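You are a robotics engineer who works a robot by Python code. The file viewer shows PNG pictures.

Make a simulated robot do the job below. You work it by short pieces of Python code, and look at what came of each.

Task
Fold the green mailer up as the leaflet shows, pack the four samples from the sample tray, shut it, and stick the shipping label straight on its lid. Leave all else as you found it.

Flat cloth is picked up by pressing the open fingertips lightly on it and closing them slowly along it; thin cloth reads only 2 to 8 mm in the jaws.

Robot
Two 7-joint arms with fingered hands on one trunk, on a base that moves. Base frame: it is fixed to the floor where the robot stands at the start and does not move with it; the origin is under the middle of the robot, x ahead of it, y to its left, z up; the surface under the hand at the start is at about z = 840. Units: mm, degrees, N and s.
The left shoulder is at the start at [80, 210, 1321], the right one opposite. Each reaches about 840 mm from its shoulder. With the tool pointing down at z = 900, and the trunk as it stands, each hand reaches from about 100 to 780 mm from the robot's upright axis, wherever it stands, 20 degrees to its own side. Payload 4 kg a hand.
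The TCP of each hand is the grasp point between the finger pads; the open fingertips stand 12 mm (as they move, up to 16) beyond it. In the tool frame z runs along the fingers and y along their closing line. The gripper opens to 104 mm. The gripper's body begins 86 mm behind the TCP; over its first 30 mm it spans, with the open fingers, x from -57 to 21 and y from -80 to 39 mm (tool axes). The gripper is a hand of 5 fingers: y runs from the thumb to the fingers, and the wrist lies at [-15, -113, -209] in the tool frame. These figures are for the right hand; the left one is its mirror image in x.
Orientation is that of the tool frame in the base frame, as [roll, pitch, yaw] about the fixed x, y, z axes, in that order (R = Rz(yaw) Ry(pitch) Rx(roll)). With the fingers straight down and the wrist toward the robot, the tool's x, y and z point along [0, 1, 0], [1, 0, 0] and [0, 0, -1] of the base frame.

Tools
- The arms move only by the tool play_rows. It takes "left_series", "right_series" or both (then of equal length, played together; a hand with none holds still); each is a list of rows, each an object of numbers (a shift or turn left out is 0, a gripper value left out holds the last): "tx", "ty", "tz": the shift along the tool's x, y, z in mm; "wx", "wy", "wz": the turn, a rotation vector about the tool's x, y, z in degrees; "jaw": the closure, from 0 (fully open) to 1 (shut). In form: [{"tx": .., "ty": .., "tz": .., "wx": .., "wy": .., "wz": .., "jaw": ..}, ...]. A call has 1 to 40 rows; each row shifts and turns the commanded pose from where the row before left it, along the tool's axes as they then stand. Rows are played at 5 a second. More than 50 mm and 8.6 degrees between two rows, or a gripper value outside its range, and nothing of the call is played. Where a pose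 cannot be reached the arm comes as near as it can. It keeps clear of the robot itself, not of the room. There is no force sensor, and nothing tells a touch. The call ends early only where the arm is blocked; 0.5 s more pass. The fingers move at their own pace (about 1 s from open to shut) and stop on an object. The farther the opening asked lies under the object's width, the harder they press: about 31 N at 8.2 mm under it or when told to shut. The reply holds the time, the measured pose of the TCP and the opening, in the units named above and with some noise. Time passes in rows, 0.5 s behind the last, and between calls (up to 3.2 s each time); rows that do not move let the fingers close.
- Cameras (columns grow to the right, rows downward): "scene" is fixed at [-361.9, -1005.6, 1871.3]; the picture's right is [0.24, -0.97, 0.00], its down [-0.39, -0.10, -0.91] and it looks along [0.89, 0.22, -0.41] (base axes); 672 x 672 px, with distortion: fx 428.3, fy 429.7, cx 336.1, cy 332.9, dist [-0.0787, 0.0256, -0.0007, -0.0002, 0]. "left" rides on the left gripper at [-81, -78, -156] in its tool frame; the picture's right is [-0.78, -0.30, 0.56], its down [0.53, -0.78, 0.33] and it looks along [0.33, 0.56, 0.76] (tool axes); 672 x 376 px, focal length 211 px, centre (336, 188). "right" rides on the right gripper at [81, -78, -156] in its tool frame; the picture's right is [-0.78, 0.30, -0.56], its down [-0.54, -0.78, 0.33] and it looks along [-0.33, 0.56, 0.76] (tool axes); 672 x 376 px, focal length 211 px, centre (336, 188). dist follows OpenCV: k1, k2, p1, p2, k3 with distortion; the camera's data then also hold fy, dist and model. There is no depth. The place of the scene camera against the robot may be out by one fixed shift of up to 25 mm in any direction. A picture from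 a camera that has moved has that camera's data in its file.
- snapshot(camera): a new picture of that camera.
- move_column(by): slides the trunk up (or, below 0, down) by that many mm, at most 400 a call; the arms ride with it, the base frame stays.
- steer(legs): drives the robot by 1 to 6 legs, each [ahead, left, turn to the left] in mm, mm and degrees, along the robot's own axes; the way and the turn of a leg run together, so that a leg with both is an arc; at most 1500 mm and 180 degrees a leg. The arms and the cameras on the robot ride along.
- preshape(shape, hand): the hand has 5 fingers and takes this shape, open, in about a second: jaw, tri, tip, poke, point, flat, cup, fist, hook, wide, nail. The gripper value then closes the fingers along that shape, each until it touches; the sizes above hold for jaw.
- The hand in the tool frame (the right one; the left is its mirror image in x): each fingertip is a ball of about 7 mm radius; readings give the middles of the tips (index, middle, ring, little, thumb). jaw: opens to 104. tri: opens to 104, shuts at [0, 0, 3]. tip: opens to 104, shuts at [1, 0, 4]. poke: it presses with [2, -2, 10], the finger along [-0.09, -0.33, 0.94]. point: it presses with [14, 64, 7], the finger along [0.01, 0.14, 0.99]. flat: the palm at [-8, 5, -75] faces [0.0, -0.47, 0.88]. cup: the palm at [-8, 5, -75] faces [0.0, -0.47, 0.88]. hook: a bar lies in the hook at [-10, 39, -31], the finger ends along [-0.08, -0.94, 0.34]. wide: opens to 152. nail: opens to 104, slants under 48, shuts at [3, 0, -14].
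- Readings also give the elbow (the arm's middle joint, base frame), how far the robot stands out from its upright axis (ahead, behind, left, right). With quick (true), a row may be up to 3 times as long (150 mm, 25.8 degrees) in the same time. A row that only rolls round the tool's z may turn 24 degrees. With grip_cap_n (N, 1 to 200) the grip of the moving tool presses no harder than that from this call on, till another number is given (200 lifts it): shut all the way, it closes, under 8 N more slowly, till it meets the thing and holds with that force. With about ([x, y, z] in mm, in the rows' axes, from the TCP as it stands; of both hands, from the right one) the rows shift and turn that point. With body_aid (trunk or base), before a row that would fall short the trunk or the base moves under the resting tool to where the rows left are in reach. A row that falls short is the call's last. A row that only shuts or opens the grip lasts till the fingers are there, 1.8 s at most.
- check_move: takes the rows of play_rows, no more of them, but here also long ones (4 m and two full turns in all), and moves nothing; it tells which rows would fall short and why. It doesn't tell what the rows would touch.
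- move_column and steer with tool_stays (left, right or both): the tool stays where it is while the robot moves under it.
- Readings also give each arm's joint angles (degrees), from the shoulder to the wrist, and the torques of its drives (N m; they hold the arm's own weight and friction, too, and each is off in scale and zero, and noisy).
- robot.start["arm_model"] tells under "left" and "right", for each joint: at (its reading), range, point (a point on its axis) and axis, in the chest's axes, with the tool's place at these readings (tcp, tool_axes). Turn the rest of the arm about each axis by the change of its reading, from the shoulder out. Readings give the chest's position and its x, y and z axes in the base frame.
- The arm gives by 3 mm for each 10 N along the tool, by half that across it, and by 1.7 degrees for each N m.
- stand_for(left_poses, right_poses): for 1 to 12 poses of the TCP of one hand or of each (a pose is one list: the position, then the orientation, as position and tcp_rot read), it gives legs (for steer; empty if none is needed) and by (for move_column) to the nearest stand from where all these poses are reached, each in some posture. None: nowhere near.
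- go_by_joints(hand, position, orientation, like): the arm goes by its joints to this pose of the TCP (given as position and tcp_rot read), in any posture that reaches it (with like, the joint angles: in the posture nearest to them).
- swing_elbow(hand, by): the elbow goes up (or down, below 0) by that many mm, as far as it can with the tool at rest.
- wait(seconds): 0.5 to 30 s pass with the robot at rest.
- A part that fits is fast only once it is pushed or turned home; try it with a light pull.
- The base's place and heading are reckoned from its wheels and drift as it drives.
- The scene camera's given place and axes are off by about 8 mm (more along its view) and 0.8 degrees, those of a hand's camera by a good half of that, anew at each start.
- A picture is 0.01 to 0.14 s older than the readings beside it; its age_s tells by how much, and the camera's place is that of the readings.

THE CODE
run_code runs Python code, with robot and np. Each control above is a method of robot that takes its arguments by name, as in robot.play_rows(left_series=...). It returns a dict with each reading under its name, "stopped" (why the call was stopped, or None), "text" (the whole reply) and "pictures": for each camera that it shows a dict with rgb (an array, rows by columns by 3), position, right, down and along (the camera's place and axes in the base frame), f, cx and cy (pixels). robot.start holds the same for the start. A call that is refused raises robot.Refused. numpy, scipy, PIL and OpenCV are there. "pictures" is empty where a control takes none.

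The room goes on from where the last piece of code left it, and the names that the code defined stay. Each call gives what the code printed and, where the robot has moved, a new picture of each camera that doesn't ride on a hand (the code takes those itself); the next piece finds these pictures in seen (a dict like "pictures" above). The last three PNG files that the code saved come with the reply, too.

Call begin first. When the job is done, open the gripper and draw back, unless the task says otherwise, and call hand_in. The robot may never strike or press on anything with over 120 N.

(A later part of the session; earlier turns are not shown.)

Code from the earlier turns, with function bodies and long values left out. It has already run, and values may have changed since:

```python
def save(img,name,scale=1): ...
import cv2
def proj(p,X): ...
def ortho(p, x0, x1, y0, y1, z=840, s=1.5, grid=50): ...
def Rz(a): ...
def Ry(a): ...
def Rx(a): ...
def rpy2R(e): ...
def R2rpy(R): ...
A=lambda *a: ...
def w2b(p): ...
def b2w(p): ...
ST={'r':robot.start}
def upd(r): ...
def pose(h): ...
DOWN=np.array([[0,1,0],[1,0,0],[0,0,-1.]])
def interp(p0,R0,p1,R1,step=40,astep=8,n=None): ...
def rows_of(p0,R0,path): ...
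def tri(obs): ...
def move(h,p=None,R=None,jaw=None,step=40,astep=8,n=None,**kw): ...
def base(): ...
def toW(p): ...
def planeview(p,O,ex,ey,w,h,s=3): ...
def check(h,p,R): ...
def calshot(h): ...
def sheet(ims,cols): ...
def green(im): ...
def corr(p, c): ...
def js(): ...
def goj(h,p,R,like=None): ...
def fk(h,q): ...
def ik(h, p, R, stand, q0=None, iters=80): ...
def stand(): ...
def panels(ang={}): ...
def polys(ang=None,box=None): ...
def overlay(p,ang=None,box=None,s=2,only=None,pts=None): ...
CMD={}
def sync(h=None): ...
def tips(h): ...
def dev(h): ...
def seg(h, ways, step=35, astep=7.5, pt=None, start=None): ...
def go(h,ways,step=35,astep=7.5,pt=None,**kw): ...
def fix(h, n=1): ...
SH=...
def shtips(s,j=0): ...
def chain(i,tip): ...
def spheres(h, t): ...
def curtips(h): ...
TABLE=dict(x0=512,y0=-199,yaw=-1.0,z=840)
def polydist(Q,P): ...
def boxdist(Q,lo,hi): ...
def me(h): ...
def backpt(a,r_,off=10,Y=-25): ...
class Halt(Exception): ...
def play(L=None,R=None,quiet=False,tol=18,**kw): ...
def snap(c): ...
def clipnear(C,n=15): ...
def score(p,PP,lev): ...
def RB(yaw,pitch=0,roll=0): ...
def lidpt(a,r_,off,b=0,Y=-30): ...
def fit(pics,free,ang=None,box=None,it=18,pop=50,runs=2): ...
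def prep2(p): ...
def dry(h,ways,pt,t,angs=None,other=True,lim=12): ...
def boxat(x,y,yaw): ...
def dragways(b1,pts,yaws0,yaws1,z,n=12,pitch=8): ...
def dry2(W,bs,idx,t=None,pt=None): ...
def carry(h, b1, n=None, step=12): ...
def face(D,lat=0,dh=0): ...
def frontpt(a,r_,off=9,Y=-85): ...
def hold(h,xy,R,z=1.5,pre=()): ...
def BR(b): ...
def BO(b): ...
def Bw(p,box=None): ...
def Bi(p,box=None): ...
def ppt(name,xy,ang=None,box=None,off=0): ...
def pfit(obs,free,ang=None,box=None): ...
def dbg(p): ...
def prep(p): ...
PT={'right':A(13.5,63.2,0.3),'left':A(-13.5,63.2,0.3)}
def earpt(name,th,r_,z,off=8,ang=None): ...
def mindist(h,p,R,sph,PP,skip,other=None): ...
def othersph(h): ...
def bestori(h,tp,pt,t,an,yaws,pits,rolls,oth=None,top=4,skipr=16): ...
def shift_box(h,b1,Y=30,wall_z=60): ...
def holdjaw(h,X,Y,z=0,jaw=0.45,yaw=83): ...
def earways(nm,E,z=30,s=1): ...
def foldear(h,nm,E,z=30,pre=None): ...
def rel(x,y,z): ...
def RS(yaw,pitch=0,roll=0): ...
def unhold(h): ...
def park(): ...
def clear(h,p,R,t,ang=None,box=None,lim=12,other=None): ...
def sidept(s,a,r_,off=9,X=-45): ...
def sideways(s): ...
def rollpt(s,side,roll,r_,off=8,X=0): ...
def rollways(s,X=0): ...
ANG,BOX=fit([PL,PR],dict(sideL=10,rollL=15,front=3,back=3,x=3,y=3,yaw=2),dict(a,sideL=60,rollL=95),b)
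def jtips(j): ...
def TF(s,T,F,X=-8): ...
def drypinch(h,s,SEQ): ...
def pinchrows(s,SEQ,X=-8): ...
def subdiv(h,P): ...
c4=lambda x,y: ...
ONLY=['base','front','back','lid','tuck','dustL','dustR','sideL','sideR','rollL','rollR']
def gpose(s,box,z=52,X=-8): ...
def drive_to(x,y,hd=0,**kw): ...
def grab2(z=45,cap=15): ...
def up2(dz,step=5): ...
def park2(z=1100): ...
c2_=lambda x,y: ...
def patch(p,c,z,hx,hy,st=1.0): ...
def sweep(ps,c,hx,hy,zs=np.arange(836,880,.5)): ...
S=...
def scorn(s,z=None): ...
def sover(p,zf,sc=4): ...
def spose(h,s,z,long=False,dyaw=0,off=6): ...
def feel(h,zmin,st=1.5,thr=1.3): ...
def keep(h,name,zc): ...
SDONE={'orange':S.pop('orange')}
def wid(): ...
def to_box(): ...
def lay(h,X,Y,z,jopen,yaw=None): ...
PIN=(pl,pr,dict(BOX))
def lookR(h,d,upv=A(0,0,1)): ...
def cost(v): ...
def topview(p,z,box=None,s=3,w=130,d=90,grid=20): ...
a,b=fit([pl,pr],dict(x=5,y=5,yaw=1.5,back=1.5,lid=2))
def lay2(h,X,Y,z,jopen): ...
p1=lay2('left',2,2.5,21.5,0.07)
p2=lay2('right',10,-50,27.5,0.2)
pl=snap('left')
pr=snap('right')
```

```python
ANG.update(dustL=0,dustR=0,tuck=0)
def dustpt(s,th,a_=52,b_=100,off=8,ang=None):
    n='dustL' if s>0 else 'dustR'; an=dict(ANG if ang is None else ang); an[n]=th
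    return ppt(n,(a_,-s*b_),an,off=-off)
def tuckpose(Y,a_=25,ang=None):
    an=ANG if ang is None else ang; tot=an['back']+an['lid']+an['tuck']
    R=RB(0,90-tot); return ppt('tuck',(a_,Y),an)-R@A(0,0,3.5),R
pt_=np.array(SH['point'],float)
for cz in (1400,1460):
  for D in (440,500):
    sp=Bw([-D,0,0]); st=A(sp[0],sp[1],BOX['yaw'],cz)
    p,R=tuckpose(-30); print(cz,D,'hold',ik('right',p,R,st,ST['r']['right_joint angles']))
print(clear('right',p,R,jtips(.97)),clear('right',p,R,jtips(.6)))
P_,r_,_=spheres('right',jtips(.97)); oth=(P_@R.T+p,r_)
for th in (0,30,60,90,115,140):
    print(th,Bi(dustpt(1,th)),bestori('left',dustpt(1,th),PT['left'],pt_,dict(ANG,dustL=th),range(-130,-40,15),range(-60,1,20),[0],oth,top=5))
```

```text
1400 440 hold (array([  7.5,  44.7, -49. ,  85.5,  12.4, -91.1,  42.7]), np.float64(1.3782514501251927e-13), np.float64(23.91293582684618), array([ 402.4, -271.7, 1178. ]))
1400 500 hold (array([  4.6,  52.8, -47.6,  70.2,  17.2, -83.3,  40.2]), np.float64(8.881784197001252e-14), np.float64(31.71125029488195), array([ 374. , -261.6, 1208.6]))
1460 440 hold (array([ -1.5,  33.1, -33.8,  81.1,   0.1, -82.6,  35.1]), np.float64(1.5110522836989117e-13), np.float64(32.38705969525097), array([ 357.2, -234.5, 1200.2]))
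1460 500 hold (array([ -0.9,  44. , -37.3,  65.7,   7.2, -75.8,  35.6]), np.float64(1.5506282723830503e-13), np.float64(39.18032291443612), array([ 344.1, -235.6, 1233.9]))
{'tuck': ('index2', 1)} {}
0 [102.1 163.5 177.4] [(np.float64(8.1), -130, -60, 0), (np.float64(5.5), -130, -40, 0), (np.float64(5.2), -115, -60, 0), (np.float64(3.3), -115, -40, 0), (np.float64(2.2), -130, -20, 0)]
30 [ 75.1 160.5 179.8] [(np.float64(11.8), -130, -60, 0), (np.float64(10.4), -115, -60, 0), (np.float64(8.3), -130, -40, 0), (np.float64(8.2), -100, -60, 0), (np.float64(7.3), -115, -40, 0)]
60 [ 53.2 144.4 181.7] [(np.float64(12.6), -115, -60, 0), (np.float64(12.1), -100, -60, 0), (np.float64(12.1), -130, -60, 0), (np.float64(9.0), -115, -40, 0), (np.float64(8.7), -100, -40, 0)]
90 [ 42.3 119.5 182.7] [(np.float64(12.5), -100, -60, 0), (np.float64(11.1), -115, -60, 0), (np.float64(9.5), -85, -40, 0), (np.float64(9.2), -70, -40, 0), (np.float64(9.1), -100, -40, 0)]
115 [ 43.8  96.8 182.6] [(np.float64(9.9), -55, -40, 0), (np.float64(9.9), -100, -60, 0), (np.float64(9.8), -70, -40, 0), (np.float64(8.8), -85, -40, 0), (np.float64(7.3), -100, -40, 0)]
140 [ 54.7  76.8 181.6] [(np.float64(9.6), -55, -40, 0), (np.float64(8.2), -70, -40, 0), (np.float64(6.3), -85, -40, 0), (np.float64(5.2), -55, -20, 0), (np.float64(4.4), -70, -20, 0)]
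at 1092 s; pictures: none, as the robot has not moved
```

```python
DA=[(0,52,22,118,-42),(0,52,11,118,-42),(20,52,8,115,-42),(40,52,8,110,-42),(60,52,8,103,-42),(80,52,8,95,-42),(100,52,8,87,-42),(120,52,8,78,-42),(138,52,8,70,-42)]
def dustways(s,DA=DA): return [(dustpt(s,th,a_,100,o),RB(-s*y,p_)) for th,a_,o,y,p_ in DA]
for cz,D,lat,dh in [(1420,440,0,0),(1420,430,60,-10),(1460,430,60,-10),(1400,430,100,-15)]:
    sp=Bw([-D,lat,0]); st=A(sp[0],sp[1],BOX['yaw']+dh,cz)
    q=ST['r']['left_joint angles']; out=[]
    for w in dustways(1):
        q,e,m,el=ik('left',w[0]-w[1]@PT['left'],w[1],st,q); out.append((round(e),round(m)))
    p,R=tuckpose(-20); print(cz,D,lat,dh,out,Bi(el).round(),ik('right',p,R,st,ST['r']['right_joint angles'])[1:3])
for (th,*_),w in zip(DA,dustways(1)): print(th,clear('left',w[0]-w[1]@PT['left'],w[1],pt_,dict(ANG,dustL=th),other=(p,R,jtips(.97)),lim=15))
```

```text
1420 440 0 0 [(548, 0), (527, 0), (468, 0), (392, 0), (284, 0), (117, 0), (0, 15), (0, 24), (0, 32)] [-293.  262.  291.] (np.float64(1.5305558938321453e-13), np.float64(26.173579055465694))
1420 430 60 -10 [(441, 0), (418, 0), (346, 0), (244, 0), (39, 0), (0, 13), (0, 20), (0, 26), (0, 32)] [-297.  267.  279.] (np.float64(1.7506805502331588e-13), np.float64(30.51020488268884))
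1460 430 60 -10 [(484, 0), (463, 0), (401, 0), (320, 0), (196, 0), (0, 10), (0, 20), (0, 27), (0, 34)] [-286.  270.  321.] (np.float64(1.2810722958606954e-13), np.float64(35.61561252406335))
1400 430 100 -15 [(367, 0), (339, 0), (246, 0), (80, 0), (0, 10), (0, 17), (0, 21), (0, 27), (0, 35)] [-305.  282.  258.] (np.float64(8.82475770564939e-14), np.float64(32.62645353906127))
0 {'dustL': ('index2', 14), 'LEAF': ('wrist', -63)}
0 {'dustL': ('index2', 3), 'LEAF': ('wrist', -52)}
20 {'dustL': ('index2', 0), 'LEAF': ('wrist', -19)}
40 {'dustL': ('index2', 0)}
60 {'dustL': ('index2', 0)}
80 {'dustL': ('index2', 0)}
100 {'dustL': ('index2', 0)}
120 {'dustL': ('index2', 0)}
138 {'dustL': ('index2', 0)}
at 1092 s; pictures: none, as the robot has not moved
```

```python
sp=Bw([-425,90,0]); st=A(sp[0],sp[1],BOX['yaw']-10,1410)
p,R=tuckpose(-20); P_,r_,_=spheres('right',jtips(.97)); oth=(P_@R.T+p,r_)
q0=np.array([-10,50,-50,70,40,-80,-10.])
for th,a_ in ((0,58),(25,57),(50,55),(80,52),(110,52),(138,52)):
    tp=dustpt(1,th,a_); c=bestori('left',tp,PT['left'],pt_,dict(ANG,dustL=th),range(-110,-49,10),range(-45,1,15),[-20,-10,0,10,20],oth,top=140)
    out=[]
    for d,y,p_,ro in c:
        Rr=RB(y,p_,ro); q,e,m,el=ik('left',tp-Rr@PT['left'],Rr,st,q0,iters=40)
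        if e<1 and m>10 and 'LEAF' not in clear('left',tp-Rr@PT['left'],Rr,pt_,lim=15): out.append((float(d),y,p_,ro,round(m)))
        if len(out)>6: break
    print(th,out)
```

```text
0 [(4.1, -90, 0, -20, 19), (3.9, -80, 0, -20, 23), (3.5, -70, 0, -20, 27), (3.3, -80, -15, -20, 21), (2.9, -60, 0, -20, 29), (2.8, -80, -30, -20, 16), (2.3, -70, -15, -20, 26)]
25 [(6.2, -80, -30, -20, 17), (5.5, -70, -45, -20, 16), (5.4, -90, -15, -20, 16), (5.1, -80, -15, -20, 21), (5.0, -70, -30, -20, 22), (4.8, -90, -30, -10, 17), (4.7, -80, -45, -10, 16)]
50 [(10.1, -80, -45, -20, 11), (9.4, -90, -45, -10, 10), (9.3, -70, -45, -20, 18), (8.5, -80, -45, -10, 17), (8.3, -90, -30, -20, 12), (8.1, -60, -45, -20, 23), (8.1, -80, -30, -20, 18)]
80 [(11.2, -70, -45, -20, 20), (11.1, -60, -45, -20, 24), (10.9, -80, -45, -20, 14), (10.6, -50, -45, -20, 30), (10.6, -80, -45, -10, 20), (10.5, -90, -45, -10, 13), (10.5, -110, -45, 20, 15)]
110 [(11.4, -50, -45, -20, 34), (11.2, -90, -45, 20, 30), (11.1, -50, -45, -10, 42), (11.0, -60, -45, -10, 33), (11.0, -80, -45, 20, 36), (11.0, -100, -45, 20, 25), (10.9, -80, -45, 10, 31)]
138 [(11.5, -60, -45, 20, 48), (11.4, -70, -45, 20, 51), (11.2, -50, -45, 20, 40), (11.2, -50, -45, 10, 48), (11.0, -60, -45, 10, 54), (11.0, -80, -45, 20, 41), (10.9, -50, -45, 0, 54)]
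at 1092 s; pictures: none, as the robot has not moved
```

```python
DA=[(0,58,24,78,-30,-18),(0,58,11,78,-30,-18),(20,57,8.5,77,-33,-18),(40,56,8,76,-38,-16),(60,54,8,74,-41,-13),(80,53,8,72,-42,-8),(100,52,8,69,-42,-2),(120,52,8,67,-42,5),(138,52,8,65,-42,10)]
def dustways(s,DA=DA): return [(dustpt(s,th,a_,100,o),RB(-s*y,p_,s*ro)) for th,a_,o,y,p_,ro in DA]
upd(robot.move_column(by=1415-stand()[3])); sync(); face(425,90,-10)
upd(robot.preshape(shape='point',hand='left'))
play(L=seg('left',[(Bw([-40,170,230]),RB(-50,-15))]),R=seg('right',[(Bw([-40,-60,330]),RB(5,0),0.5)]))
pl=snap('left');pr=snap('right')
a,b=fit([pl,pr],dict(x=5,y=5,yaw=1.5,back=1.5,lid=2,tuck=3,dustL=4,dustR=4)); ANG.update(a);BOX.update(b)
save(np.vstack([overlay(pl,only=ONLY),overlay(pr,only=ONLY)]),'a.png',1)
W=dustways(1); p,R=tuckpose(-20)
dry('left',W,PT['left'],pt_,[{'dustL':x[0]} for x in DA],other=False); print(stand())
```

```text
base [164.   88.4 -13.4] None
  left err [-0.8 -1.6 -0.6] [0.2 0.  0.3]
  right err [-1.9 -4.3 -1.6] [ 0.2  0.  -0.1]
fit {'x': 584.9, 'y': -31.7, 'yaw': -3.7, 'back': 84.6, 'lid': 1.3, 'tuck': -4.9, 'dustL': 0.1, 'dustR': -1.4} [5864, 5856] spread [0.1 0.  0.1 0.1 0.1 0.8 1.3 0.7]
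0 {'dustL': 0} {} ik 0 16 elb [ 489.  335. 1199.]
1 {'dustL': 0} {'dustL': ('index2', 3)} ik 0 18 elb [ 469.  350. 1186.]
2 {'dustL': 20} {'dustL': ('index2', 1)} ik 0 19 elb [ 438.  359. 1168.]
3 {'dustL': 40} {'dustL': ('index2', 0)} ik 0 19 elb [ 408.  354. 1150.]
4 {'dustL': 60} {'dustL': ('index2', 0)} ik 0 21 elb [ 372.  339. 1133.]
5 {'dustL': 80} {'dustL': ('index2', 0)} ik 0 24 elb [ 334.  311. 1119.]
6 {'dustL': 100} {'dustL': ('index2', 0)} ik 0 30 elb [ 295.  280. 1113.]
7 {'dustL': 120} {'dustL': ('index2', 0)} ik 0 41 elb [ 260.  270. 1115.]
8 {'dustL': 138} {'dustL': ('index2', 0)} ik 0 52 elb [ 239.  273. 1117.]
[ 164.    88.2  -13.4 1413.7]
at 1099 s; pictures: scene, a.png
```

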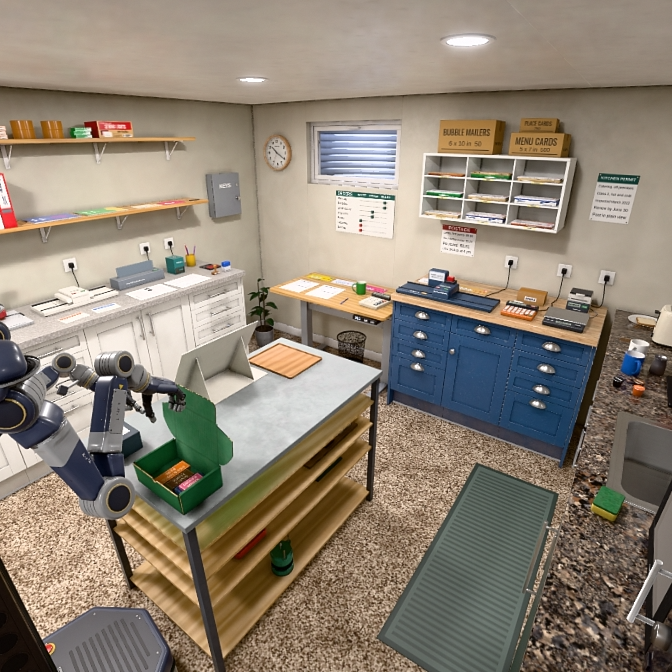

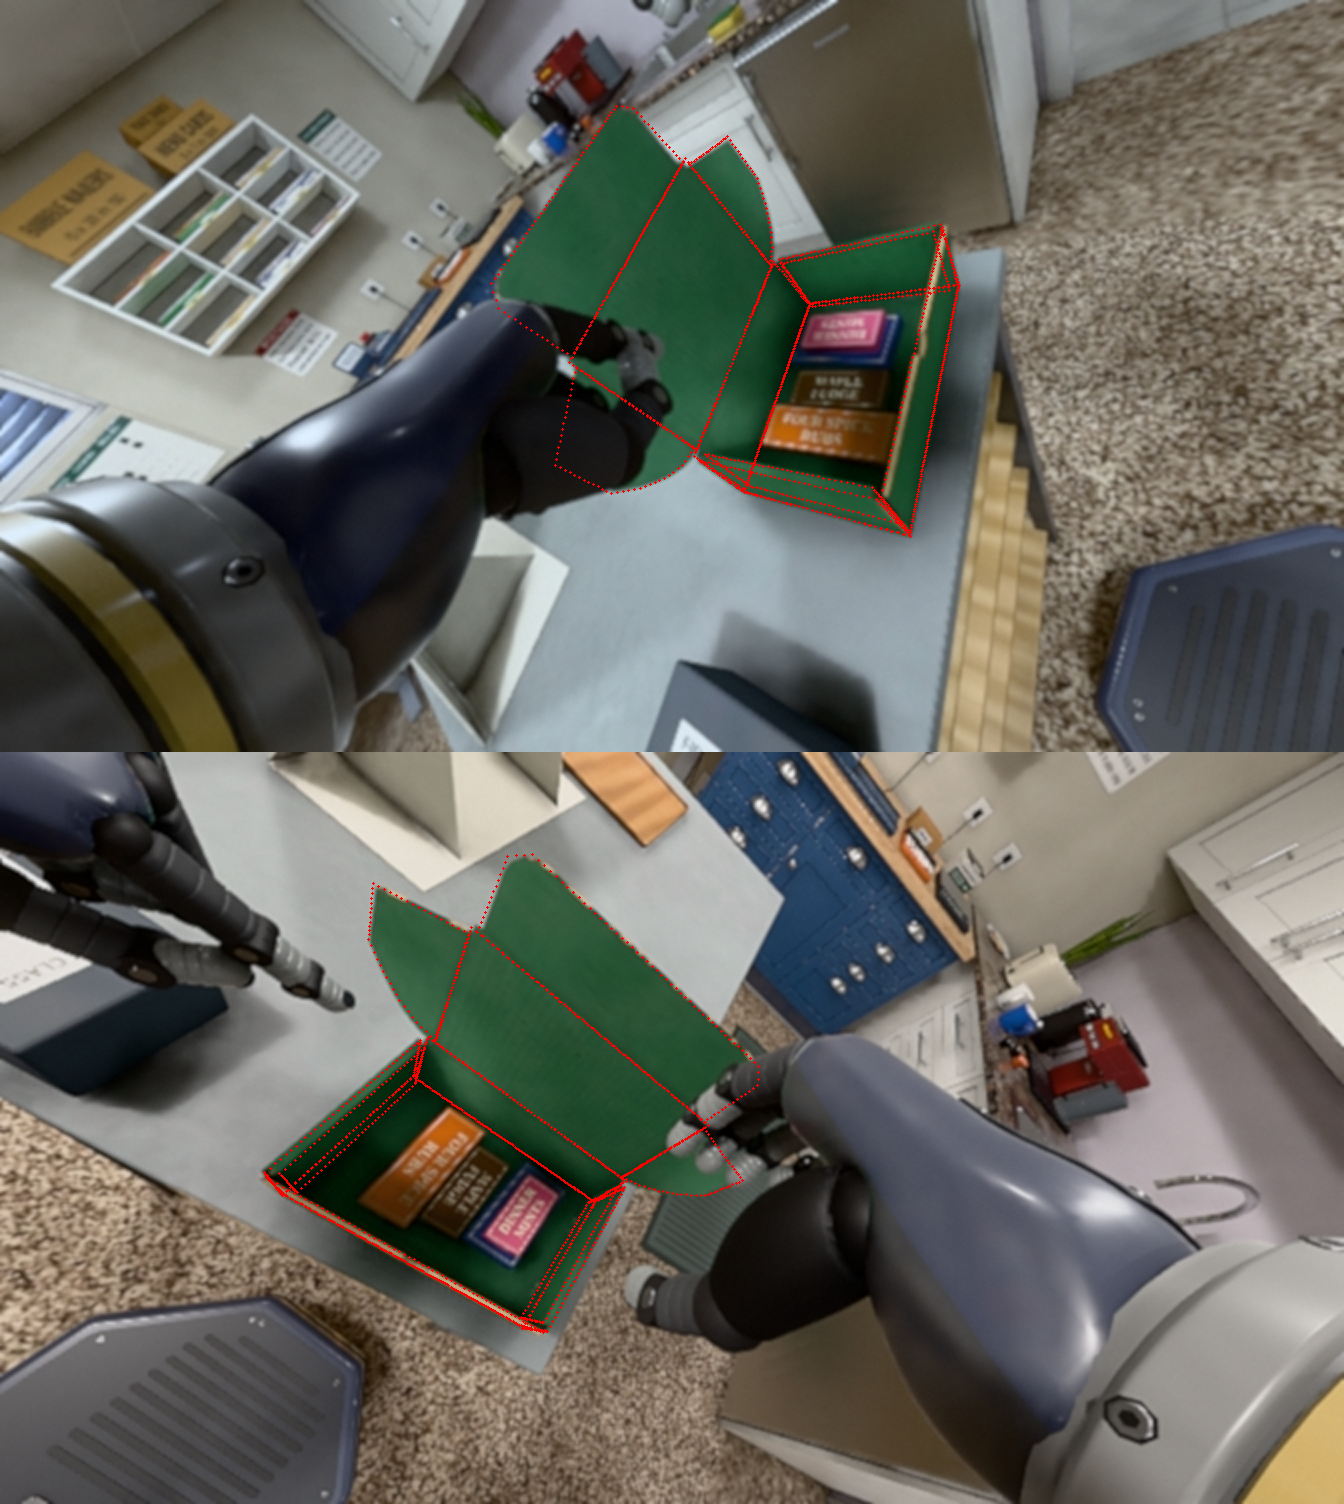

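```python
ANG.update(dustL=0,dustR=0)
def holdtuck(h,Y,a_=25,cap=25,press=2):
    p,R=tuckpose(Y,a_); u=-R[:,2]
    go(h,[(p+u*85,R,0.55)],step=25,quiet=True); fix(h)
    go(h,[(p,R,0.55)],step=12,quiet=True); fix(h)
    go(h,[(None,None,1.0)]*5,grip_cap_n=cap)
    if press: go(h,[(p-u*press,R)])
    print(wid(),Bi(tips(h))[[0,1,2,4]])
holdtuck('right',-10)
W=dustways(1)
go('left',[(Bw([60,215,215]),RB(-72,-25,-12)),(Bw([115,212,185]),W[0][1]),W[0]],pt=PT['left'],step=18); fix('left')
p0=snap('right')
go('left',W[1:5],pt=PT['left'],step=8,astep=5); print(dev('right'))
pl=snap('left');pr=snap('right')
an=dict(ANG,dustL=60)
save(np.vstack([overlay(p0,only=ONLY),overlay(pl,an,only=ONLY),overlay(pr,an,only=ONLY)]),'a.png',0.75)
```

```text
right fixed (array([-1.7, -2. ,  2.5]), array([-0.2,  0.1,  0.1]))
  right fixed (array([ 1.5, -0.6, -0.7]), array([ 0.2, -0. , -0.2]))
  right err [ 1.6 -0.2 -1.1] [0.2 0.1 0.1]
  right err [1.6 0.  0.8] [ 0.2 -0.  -0. ]
(0.3, 0.0) [[105.7  -5.5 250. ]
 [104.5 -21.1 249.7]
 [102.4 -37.5 253.1]
 [ 92.5  -9.8 253.5]]
  left err [2.1 4.6 3.4] [-0.8 -0.2  0.3]
  left fixed (array([0.4, 1.7, 0.7]), array([-0.3, -0.1, -0.1]))
  left err [-2.2 -3.3 -1.2] [0.6 0.5 0.2]
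(array([ 0.4, -0.4, -1.3]), array([-0.2,  0.4,  0.8]))
at 1117 s; pictures: scene, a.png
```

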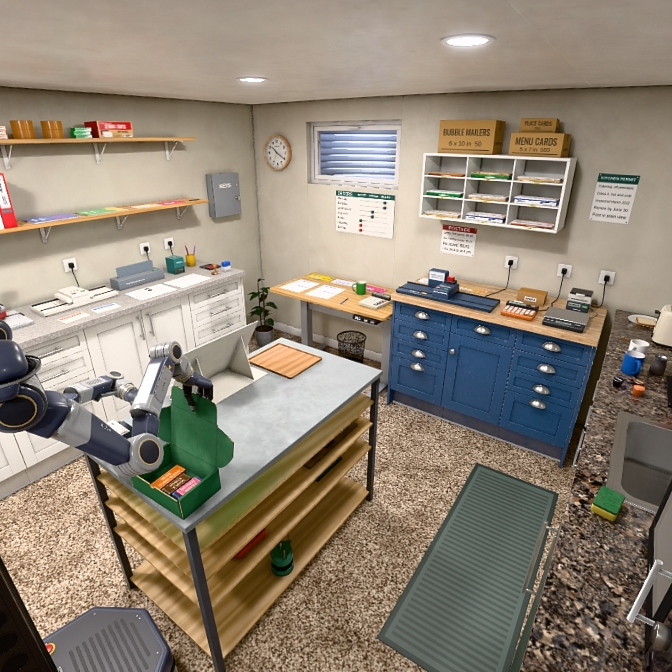

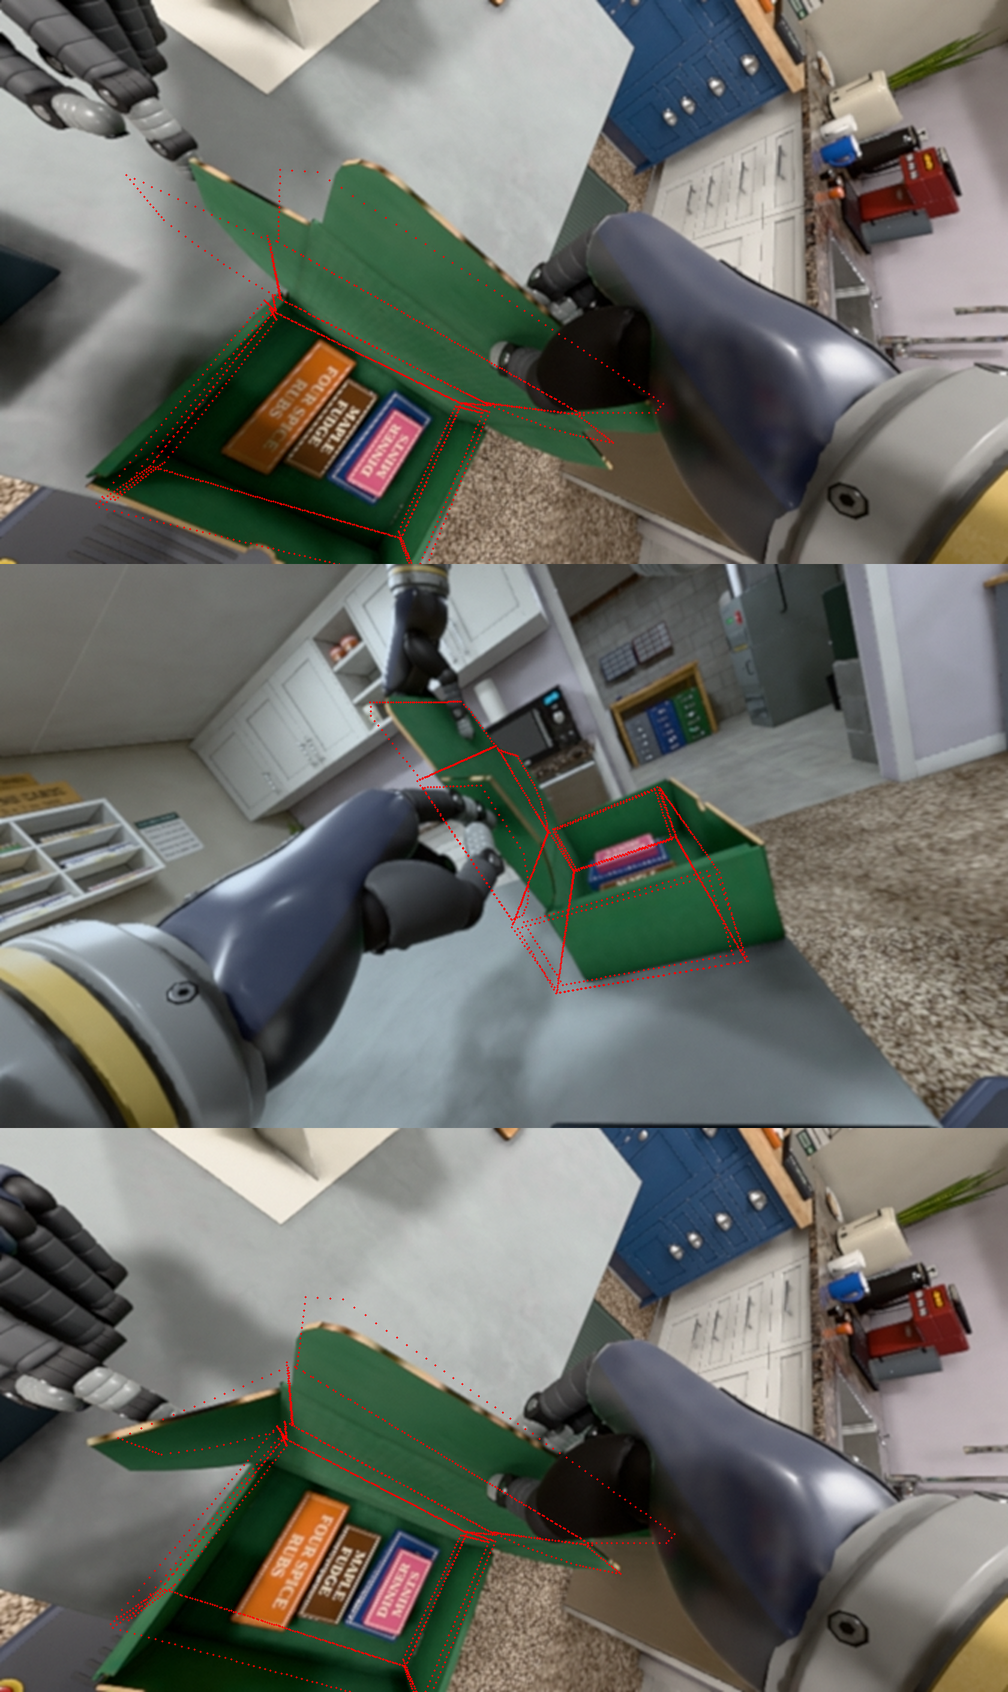

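```python
B0=dict(BOX)
a,b=fit([pl,pr],dict(x=8,y=8,yaw=5,back=3,lid=4,tuck=5,dustL=12),dict(ANG,dustL=48),dict(BOX,x=BOX['x']-8,y=BOX['y']-8,yaw=BOX['yaw']+7),runs=3,it=25)
save(np.vstack([overlay(pl,a,b,only=ONLY),overlay(pr,a,b,only=ONLY)]),'a.png',1)
print(Bi(tips('left')[0],b),Bi(tips('right'),b))
```

```text
fit {'x': 562.3, 'y': -41.1, 'yaw': -0.2, 'back': 85.6, 'lid': -6.8, 'tuck': 0.5, 'dustL': 44.5} [6592, 6554, 6553] spread [1.9 1.1 1.2 2.2 1.  5.8 4.4]
[ 75.8 150.2 177.4] [[123.7   0.1 248.3]
 [122.8 -18.2 248.2]
 [123.1 -36.3 250.6]
 [125.  -49.5 263.4]
 [109.9  -7.6 250.2]]
at 1117 s; pictures: a.png
```

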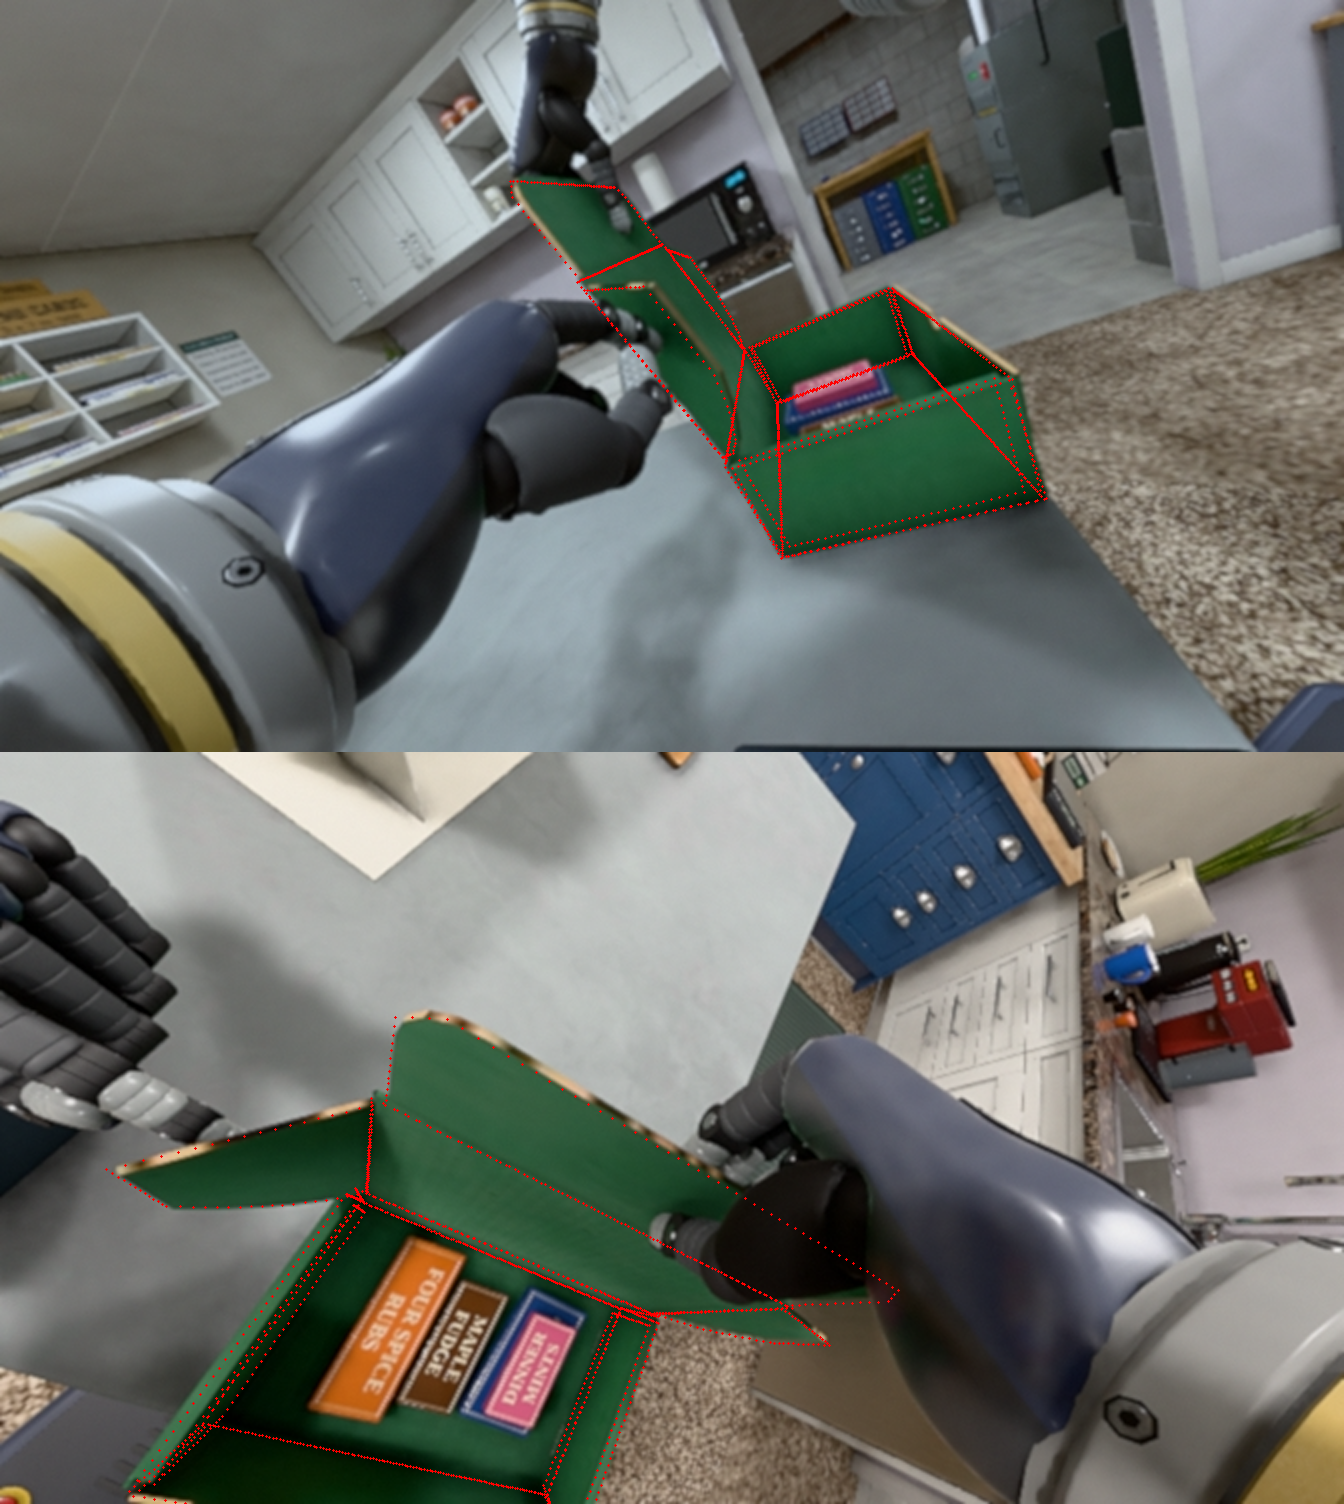

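```python
ANG.update(a);BOX.update(b)
go('left',[(Bw([100,185,185]),None),(Bw([95,225,215]),None),(Bw([-20,200,250]),RB(-60,-10))],pt=PT['left'],step=15)
go('right',[(None,None,0.5)]*3)
go('right',[(CMD['right'][0]-CMD['right'][1][:,2]*85,None),(Bw([-30,-90,310]),RB(25))],step=20)
upd(robot.preshape(shape='jaw',hand='left'))
face(410,20,0); upd(robot.move_column(by=-80)); sync()
play(L=seg('left',[(Bw([-35,125,190]),RB(-75),0.6)]),R=seg('right',[(Bw([-35,-125,190]),RB(75),0.6)]))
pl=snap('left');pr=snap('right')
a,b=fit([pl,pr],dict(x=6,y=6,yaw=3,back=2,lid=4,tuck=4,dustL=10),dict(ANG,dustL=28)); ANG.update(a);BOX.update(b)
save(np.vstack([overlay(pl,only=ONLY),overlay(pr,only=ONLY)]),'a.png',1)
```

```text
left err [-2.1 -4.2 -1. ] [0.4 0.  0. ]
  right err [ 2.1  0.2 -0.2] [ 0.   0.1 -0.2]
  right err [ 0.9 -0.2 -1.2] [ 0.4 -0.1 -0.1]
base [154.  -24.3  -0.1] None
  left err [-0.1  1.9 -0.2] [-0.  -0.3  0.2]
  right err [-0.1  1.4 -1. ] [ 0.  -0.  -0.3]
fit {'x': 573.4, 'y': -21.8, 'yaw': -8.7, 'back': 83.4, 'lid': -1.9, 'tuck': -2.2, 'dustL': 25.9} [5003, 5003] spread [0.1 0.2 0.1 1.6 3.8 5.5 1.8]
at 1133 s; pictures: scene, a.png
```

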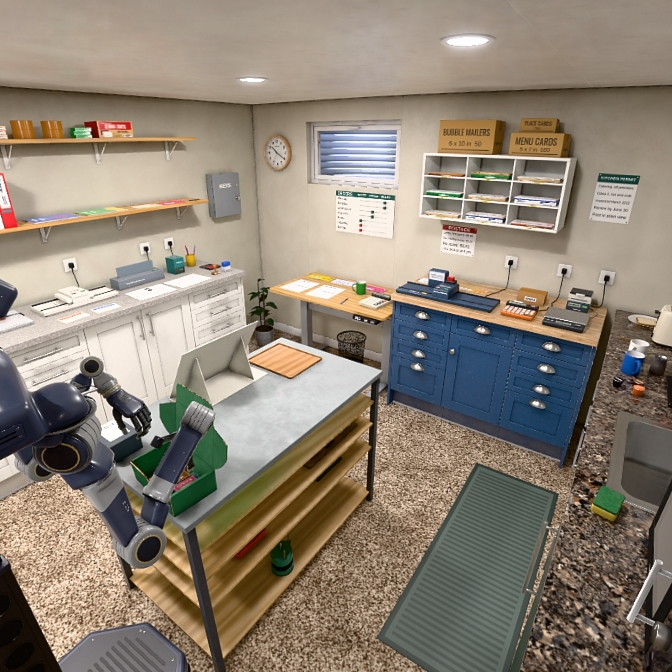

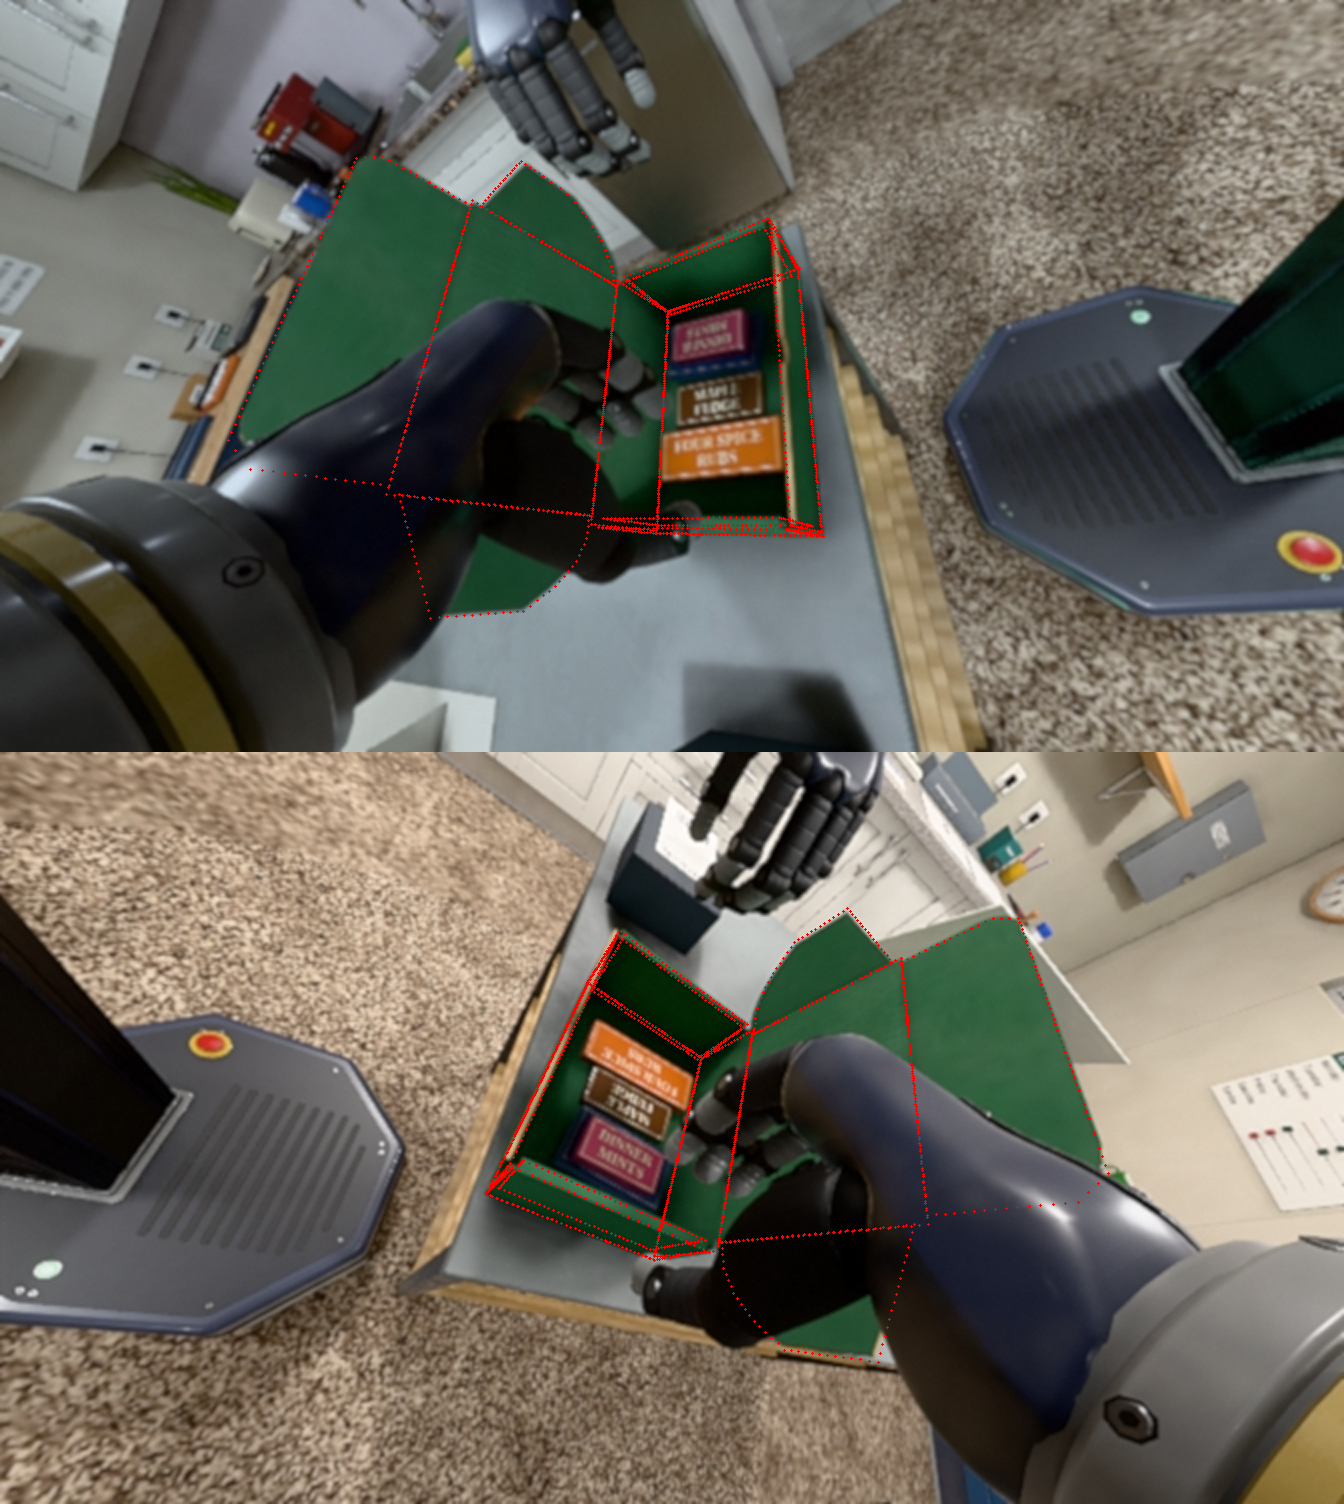

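```python
def movebox(B1,X=-12):
    play(L=seg('left',[(*gpose(1,BOX,125,X),0.6)],step=25),R=seg('right',[(*gpose(-1,BOX,125,X),0.6)],step=25),quiet=True)
    play(L=seg('left',[(*gpose(1,BOX,48,X),0.6)],step=15),R=seg('right',[(*gpose(-1,BOX,48,X),0.6)],step=15),quiet=True)
    play(L=[(*CMD['left'],1.0)]*5,R=[(*CMD['right'],1.0)]*5,grip_cap_n=15,quiet=True); print(wid())
    up2(6); play(L=carry('left',B1,step=8),R=carry('right',B1,step=8)); BOX.update(B1); up2(-6,3)
    play(L=[(*CMD['left'],0.6)]*4,R=[(*CMD['right'],0.6)]*4,quiet=True)
    play(L=seg('left',[(*gpose(1,BOX,125,X),0.6),(Bw([-40,125,190]),RB(-70))],step=20),R=seg('right',[(*gpose(-1,BOX,125,X),0.6),(Bw([-40,-125,190]),RB(70))],step=20),quiet=True)
movebox(boxat(625,0,-3.7))
upd(robot.move_column(by=1415-stand()[3])); sync(); face(450,90,-10)
upd(robot.preshape(shape='point',hand='left'))
play(L=seg('left',[(Bw([-60,170,230]),RB(-50,-15))]),R=seg('right',[(Bw([-40,-60,330]),RB(5,0),0.5)]))
pl=snap('left');pr=snap('right')
a,b=fit([pl,pr],dict(x=5,y=5,yaw=1.5,back=1.5,lid=2,tuck=3,dustL=4)); ANG.update(a);BOX.update(b)
save(np.vstack([overlay(pl,only=ONLY),overlay(pr,only=ONLY)]),'a.png',1); print(stand())
```

```text
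(4.1, 2.9)
  left err [-0.7 -2.1 -2.9] [-0.2  0.  -0.1]
  right err [-1.6  2.2 -1.7] [-0.1 -0.1 -0.1]
  left err [-0.  -2.1 -1. ] [-0.1 -0.1 -0.4]
  right err [ 0.1  2.3 -0.1] [-0.1  0.2  0.1]
  left err [-0.3 -0.9 -0.7] [-0.1  0.  -0.3]
  right err [-1.8  2.  -0.4] [0.  0.1 0. ]
base [182.4 127.2 -13.8] None
  left err [1.6 5.1 0.4] [-0.4  0.2  0. ]
  right err [ 1.3  4.3 -0.7] [ 0.  -0.  -0.1]
fit {'x': 624.9, 'y': 0.8, 'yaw': -4.2, 'back': 84.3, 'lid': -1.9, 'tuck': -3.1, 'dustL': 23.5} [5845, 5843] spread [0.  0.1 0.  0.4 0.7 0.7 0.5]
[ 182.6  127.6  -13.8 1415.4]
at 1154 s; pictures: scene, a.png
```

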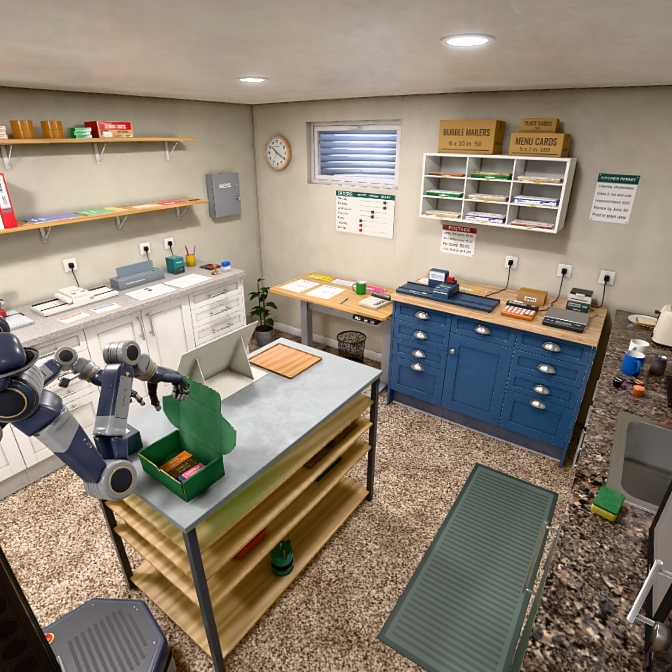

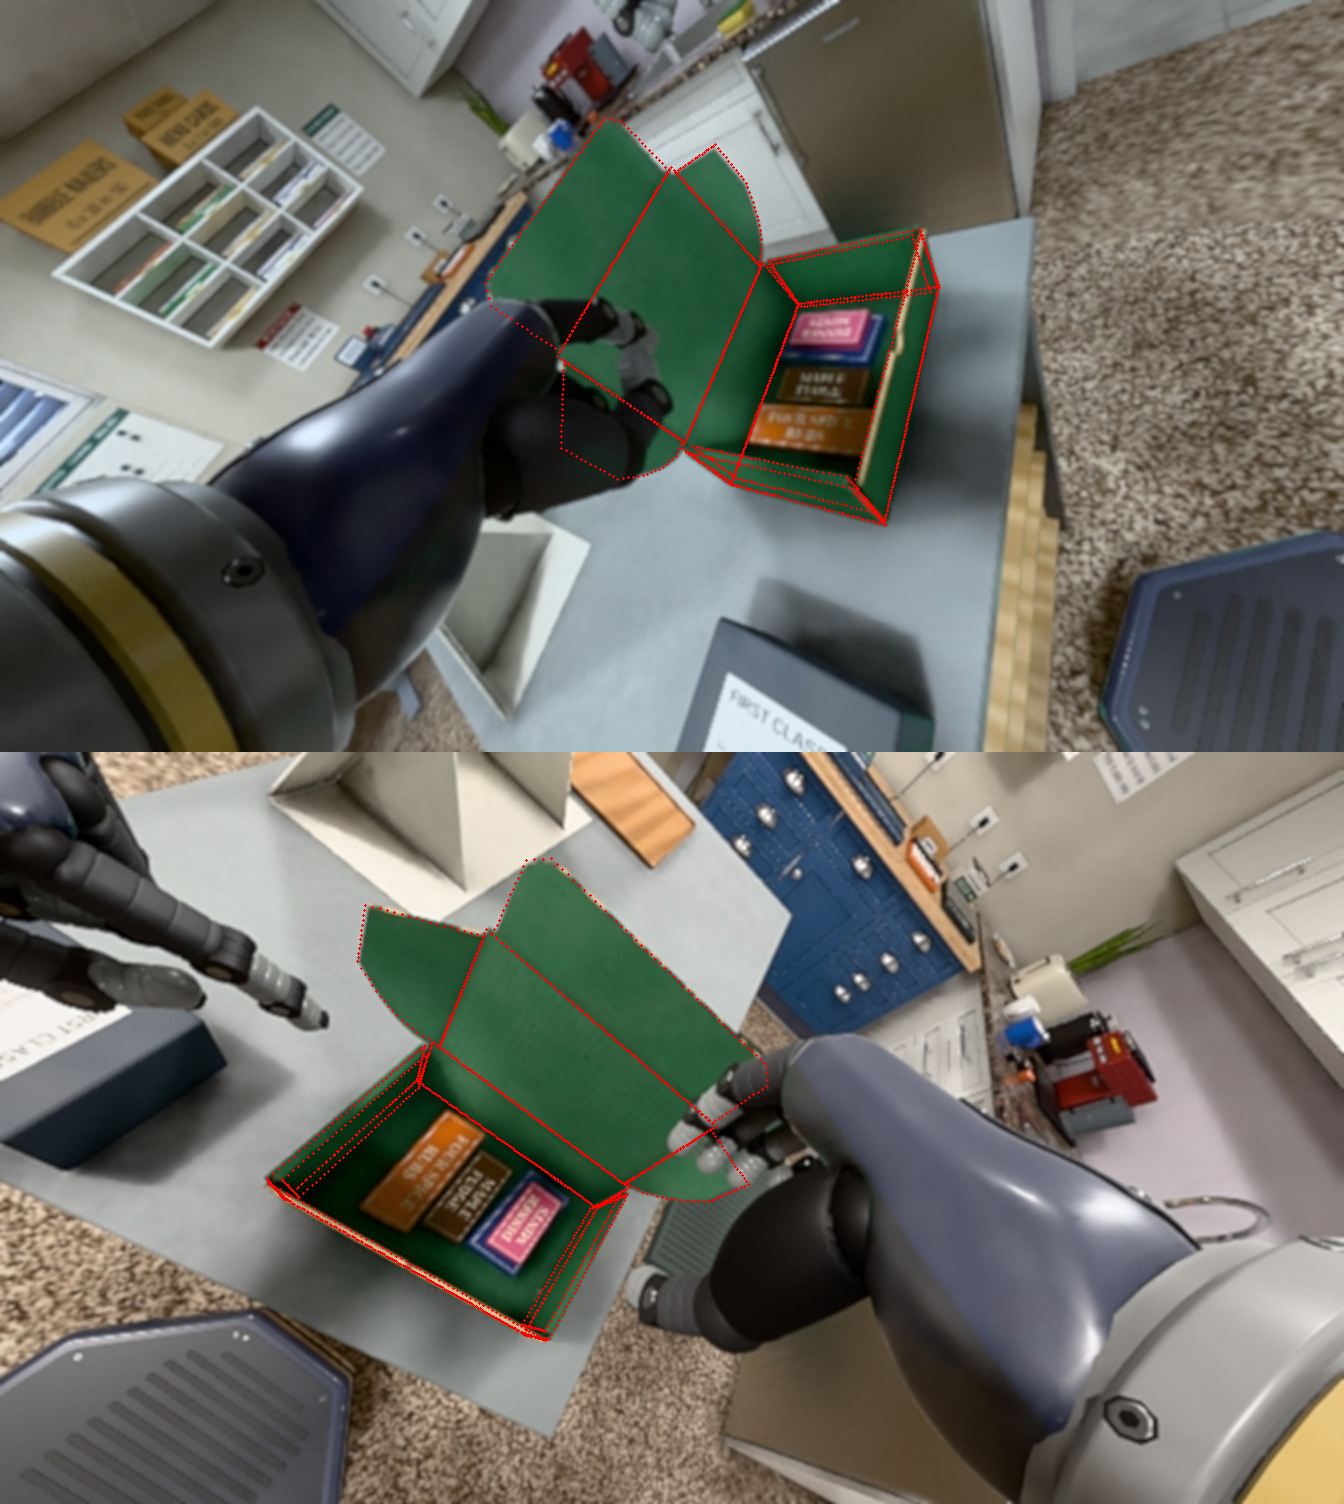

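```python
TABLE.update(x0=466.5,y0=-183,yaw=-3.7)
def tuckpose(Y,a_=25,ang=None,dy=0):
    an=ANG if ang is None else ang; tot=an['back']+an['lid']+an['tuck']
    R=RB(dy,90-tot); return ppt('tuck',(a_,Y),an)-R@A(0,0,3.5),R
def holdtuck(h,Y,a_=22,cap=30,press=3.5,to=dict(back=87,lid=4,tuck=0)):
    dy=6 if h=='right' else -6
    p,R=tuckpose(Y,a_,dy=dy); u=-R[:,2]
    go(h,[(p+u*88,R,0.55)],step=25,quiet=True); fix(h)
    go(h,[(p,R,0.55)],step=12,quiet=True); fix(h)
    go(h,[(None,None,1.0)]*5,grip_cap_n=cap)
    ANG.update(to); p,R=tuckpose(Y,a_,dy=dy)
    go(h,[(p,R)],step=5,astep=3); t0=np.array(ST['r'][h+'_joint torques'])
    go(h,[(p-A(0,0,press),R)]); print(np.array(ST['r'][h+'_joint torques'])-t0)
    print(wid(),Bi(tips(h))[[0,1,2,4]])
an=dict(ANG,back=87,lid=4,tuck=0); p,R=tuckpose(45,22,an,6)
print(ik('right',p,R,stand(),ST['r']['right_joint angles']))
for th,a_,o,y,p_,ro in DA[2:]:
    Rr=RB(-y,p_,ro); pp=dustpt(1,th,a_,100,o,an)-Rr@PT['left']; print(th,clear('left',pp,Rr,pt_,dict(an,dustL=th),other=(p,R,jtips(.97)),lim=25),ik('left',pp,Rr,stand(),ST['r']['left_joint angles'])[1:3])
holdtuck('right',45)
pl=snap('left');pr=snap('right')
a,b=fit([pl,pr],dict(x=4,y=4,yaw=3,back=2,lid=3,tuck=4,dustL=4))
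save(np.vstack([overlay(pl,a,b,only=ONLY),overlay(pr,a,b,only=ONLY)]),'a.png',1)
```

```text
(array([ -4.1,  36.9, -39.7,  85.1,   5.2, -80.2,  29.8]), np.float64(6.070879795542462e-14), np.float64(34.775013044091736), array([ 370.9, -135.9, 1166.7]))
20 {'dustL': ('index2', 1)} (np.float64(2.681298705072267e-13), np.float64(17.938759648660593))
40 {'dustL': ('index2', 0)} (np.float64(8.038873388460929e-14), np.float64(18.63013457711473))
60 {'dustL': ('index2', 0)} (np.float64(1.7053025658242404e-13), np.float64(21.284321330071165))
80 {'dustL': ('index2', 0)} (np.float64(1.5305558938321453e-13), np.float64(24.85231960673319))
100 {'dustL': ('index2', 0)} (np.float64(3.469311768564496e-13), np.float64(30.78223671713735))
120 {'dustL': ('index2', 0)} (np.float64(1.797546735911271e-13), np.float64(41.73788558939491))
138 {'dustL': ('index2', 0)} (np.float64(8.526512829121202e-14), np.float64(52.87311092835303))
  right fixed (array([-0.6,  1.1,  0.3]), array([ 0.1,  0.1, -0.1]))
  right fixed (array([0.8, 0.2, 0.7]), array([ 0.1,  0.1, -0.1]))
  right err [0.7 0.  0.2] [ 0.2 -0.  -0. ]
  right err [-1.1 -0.8 -0.1] [0.2 0.2 0.1]
  right err [-2.8 -0.5  2.5] [0.2 0.  0.2]
[-0.4 -3.6 -0.8 -1.3  0.4 -0.6 -0. ]
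(0.0, 0.0) [[ 77.2  50.4 248.3]
 [ 78.8  37.1 247.6]
 [ 78.2  16.9 251.9]
 [ 67.3  44.4 250.1]]
fit {'x': 622.8, 'y': 4.6, 'yaw': -6.5, 'back': 87.0, 'lid': 5.8, 'tuck': -1.8, 'dustL': 20.2} [5332, 5331] spread [0.2 0.  0.1 0.3 0.3 0.  0.2]
at 1167 s; pictures: scene, a.png
```

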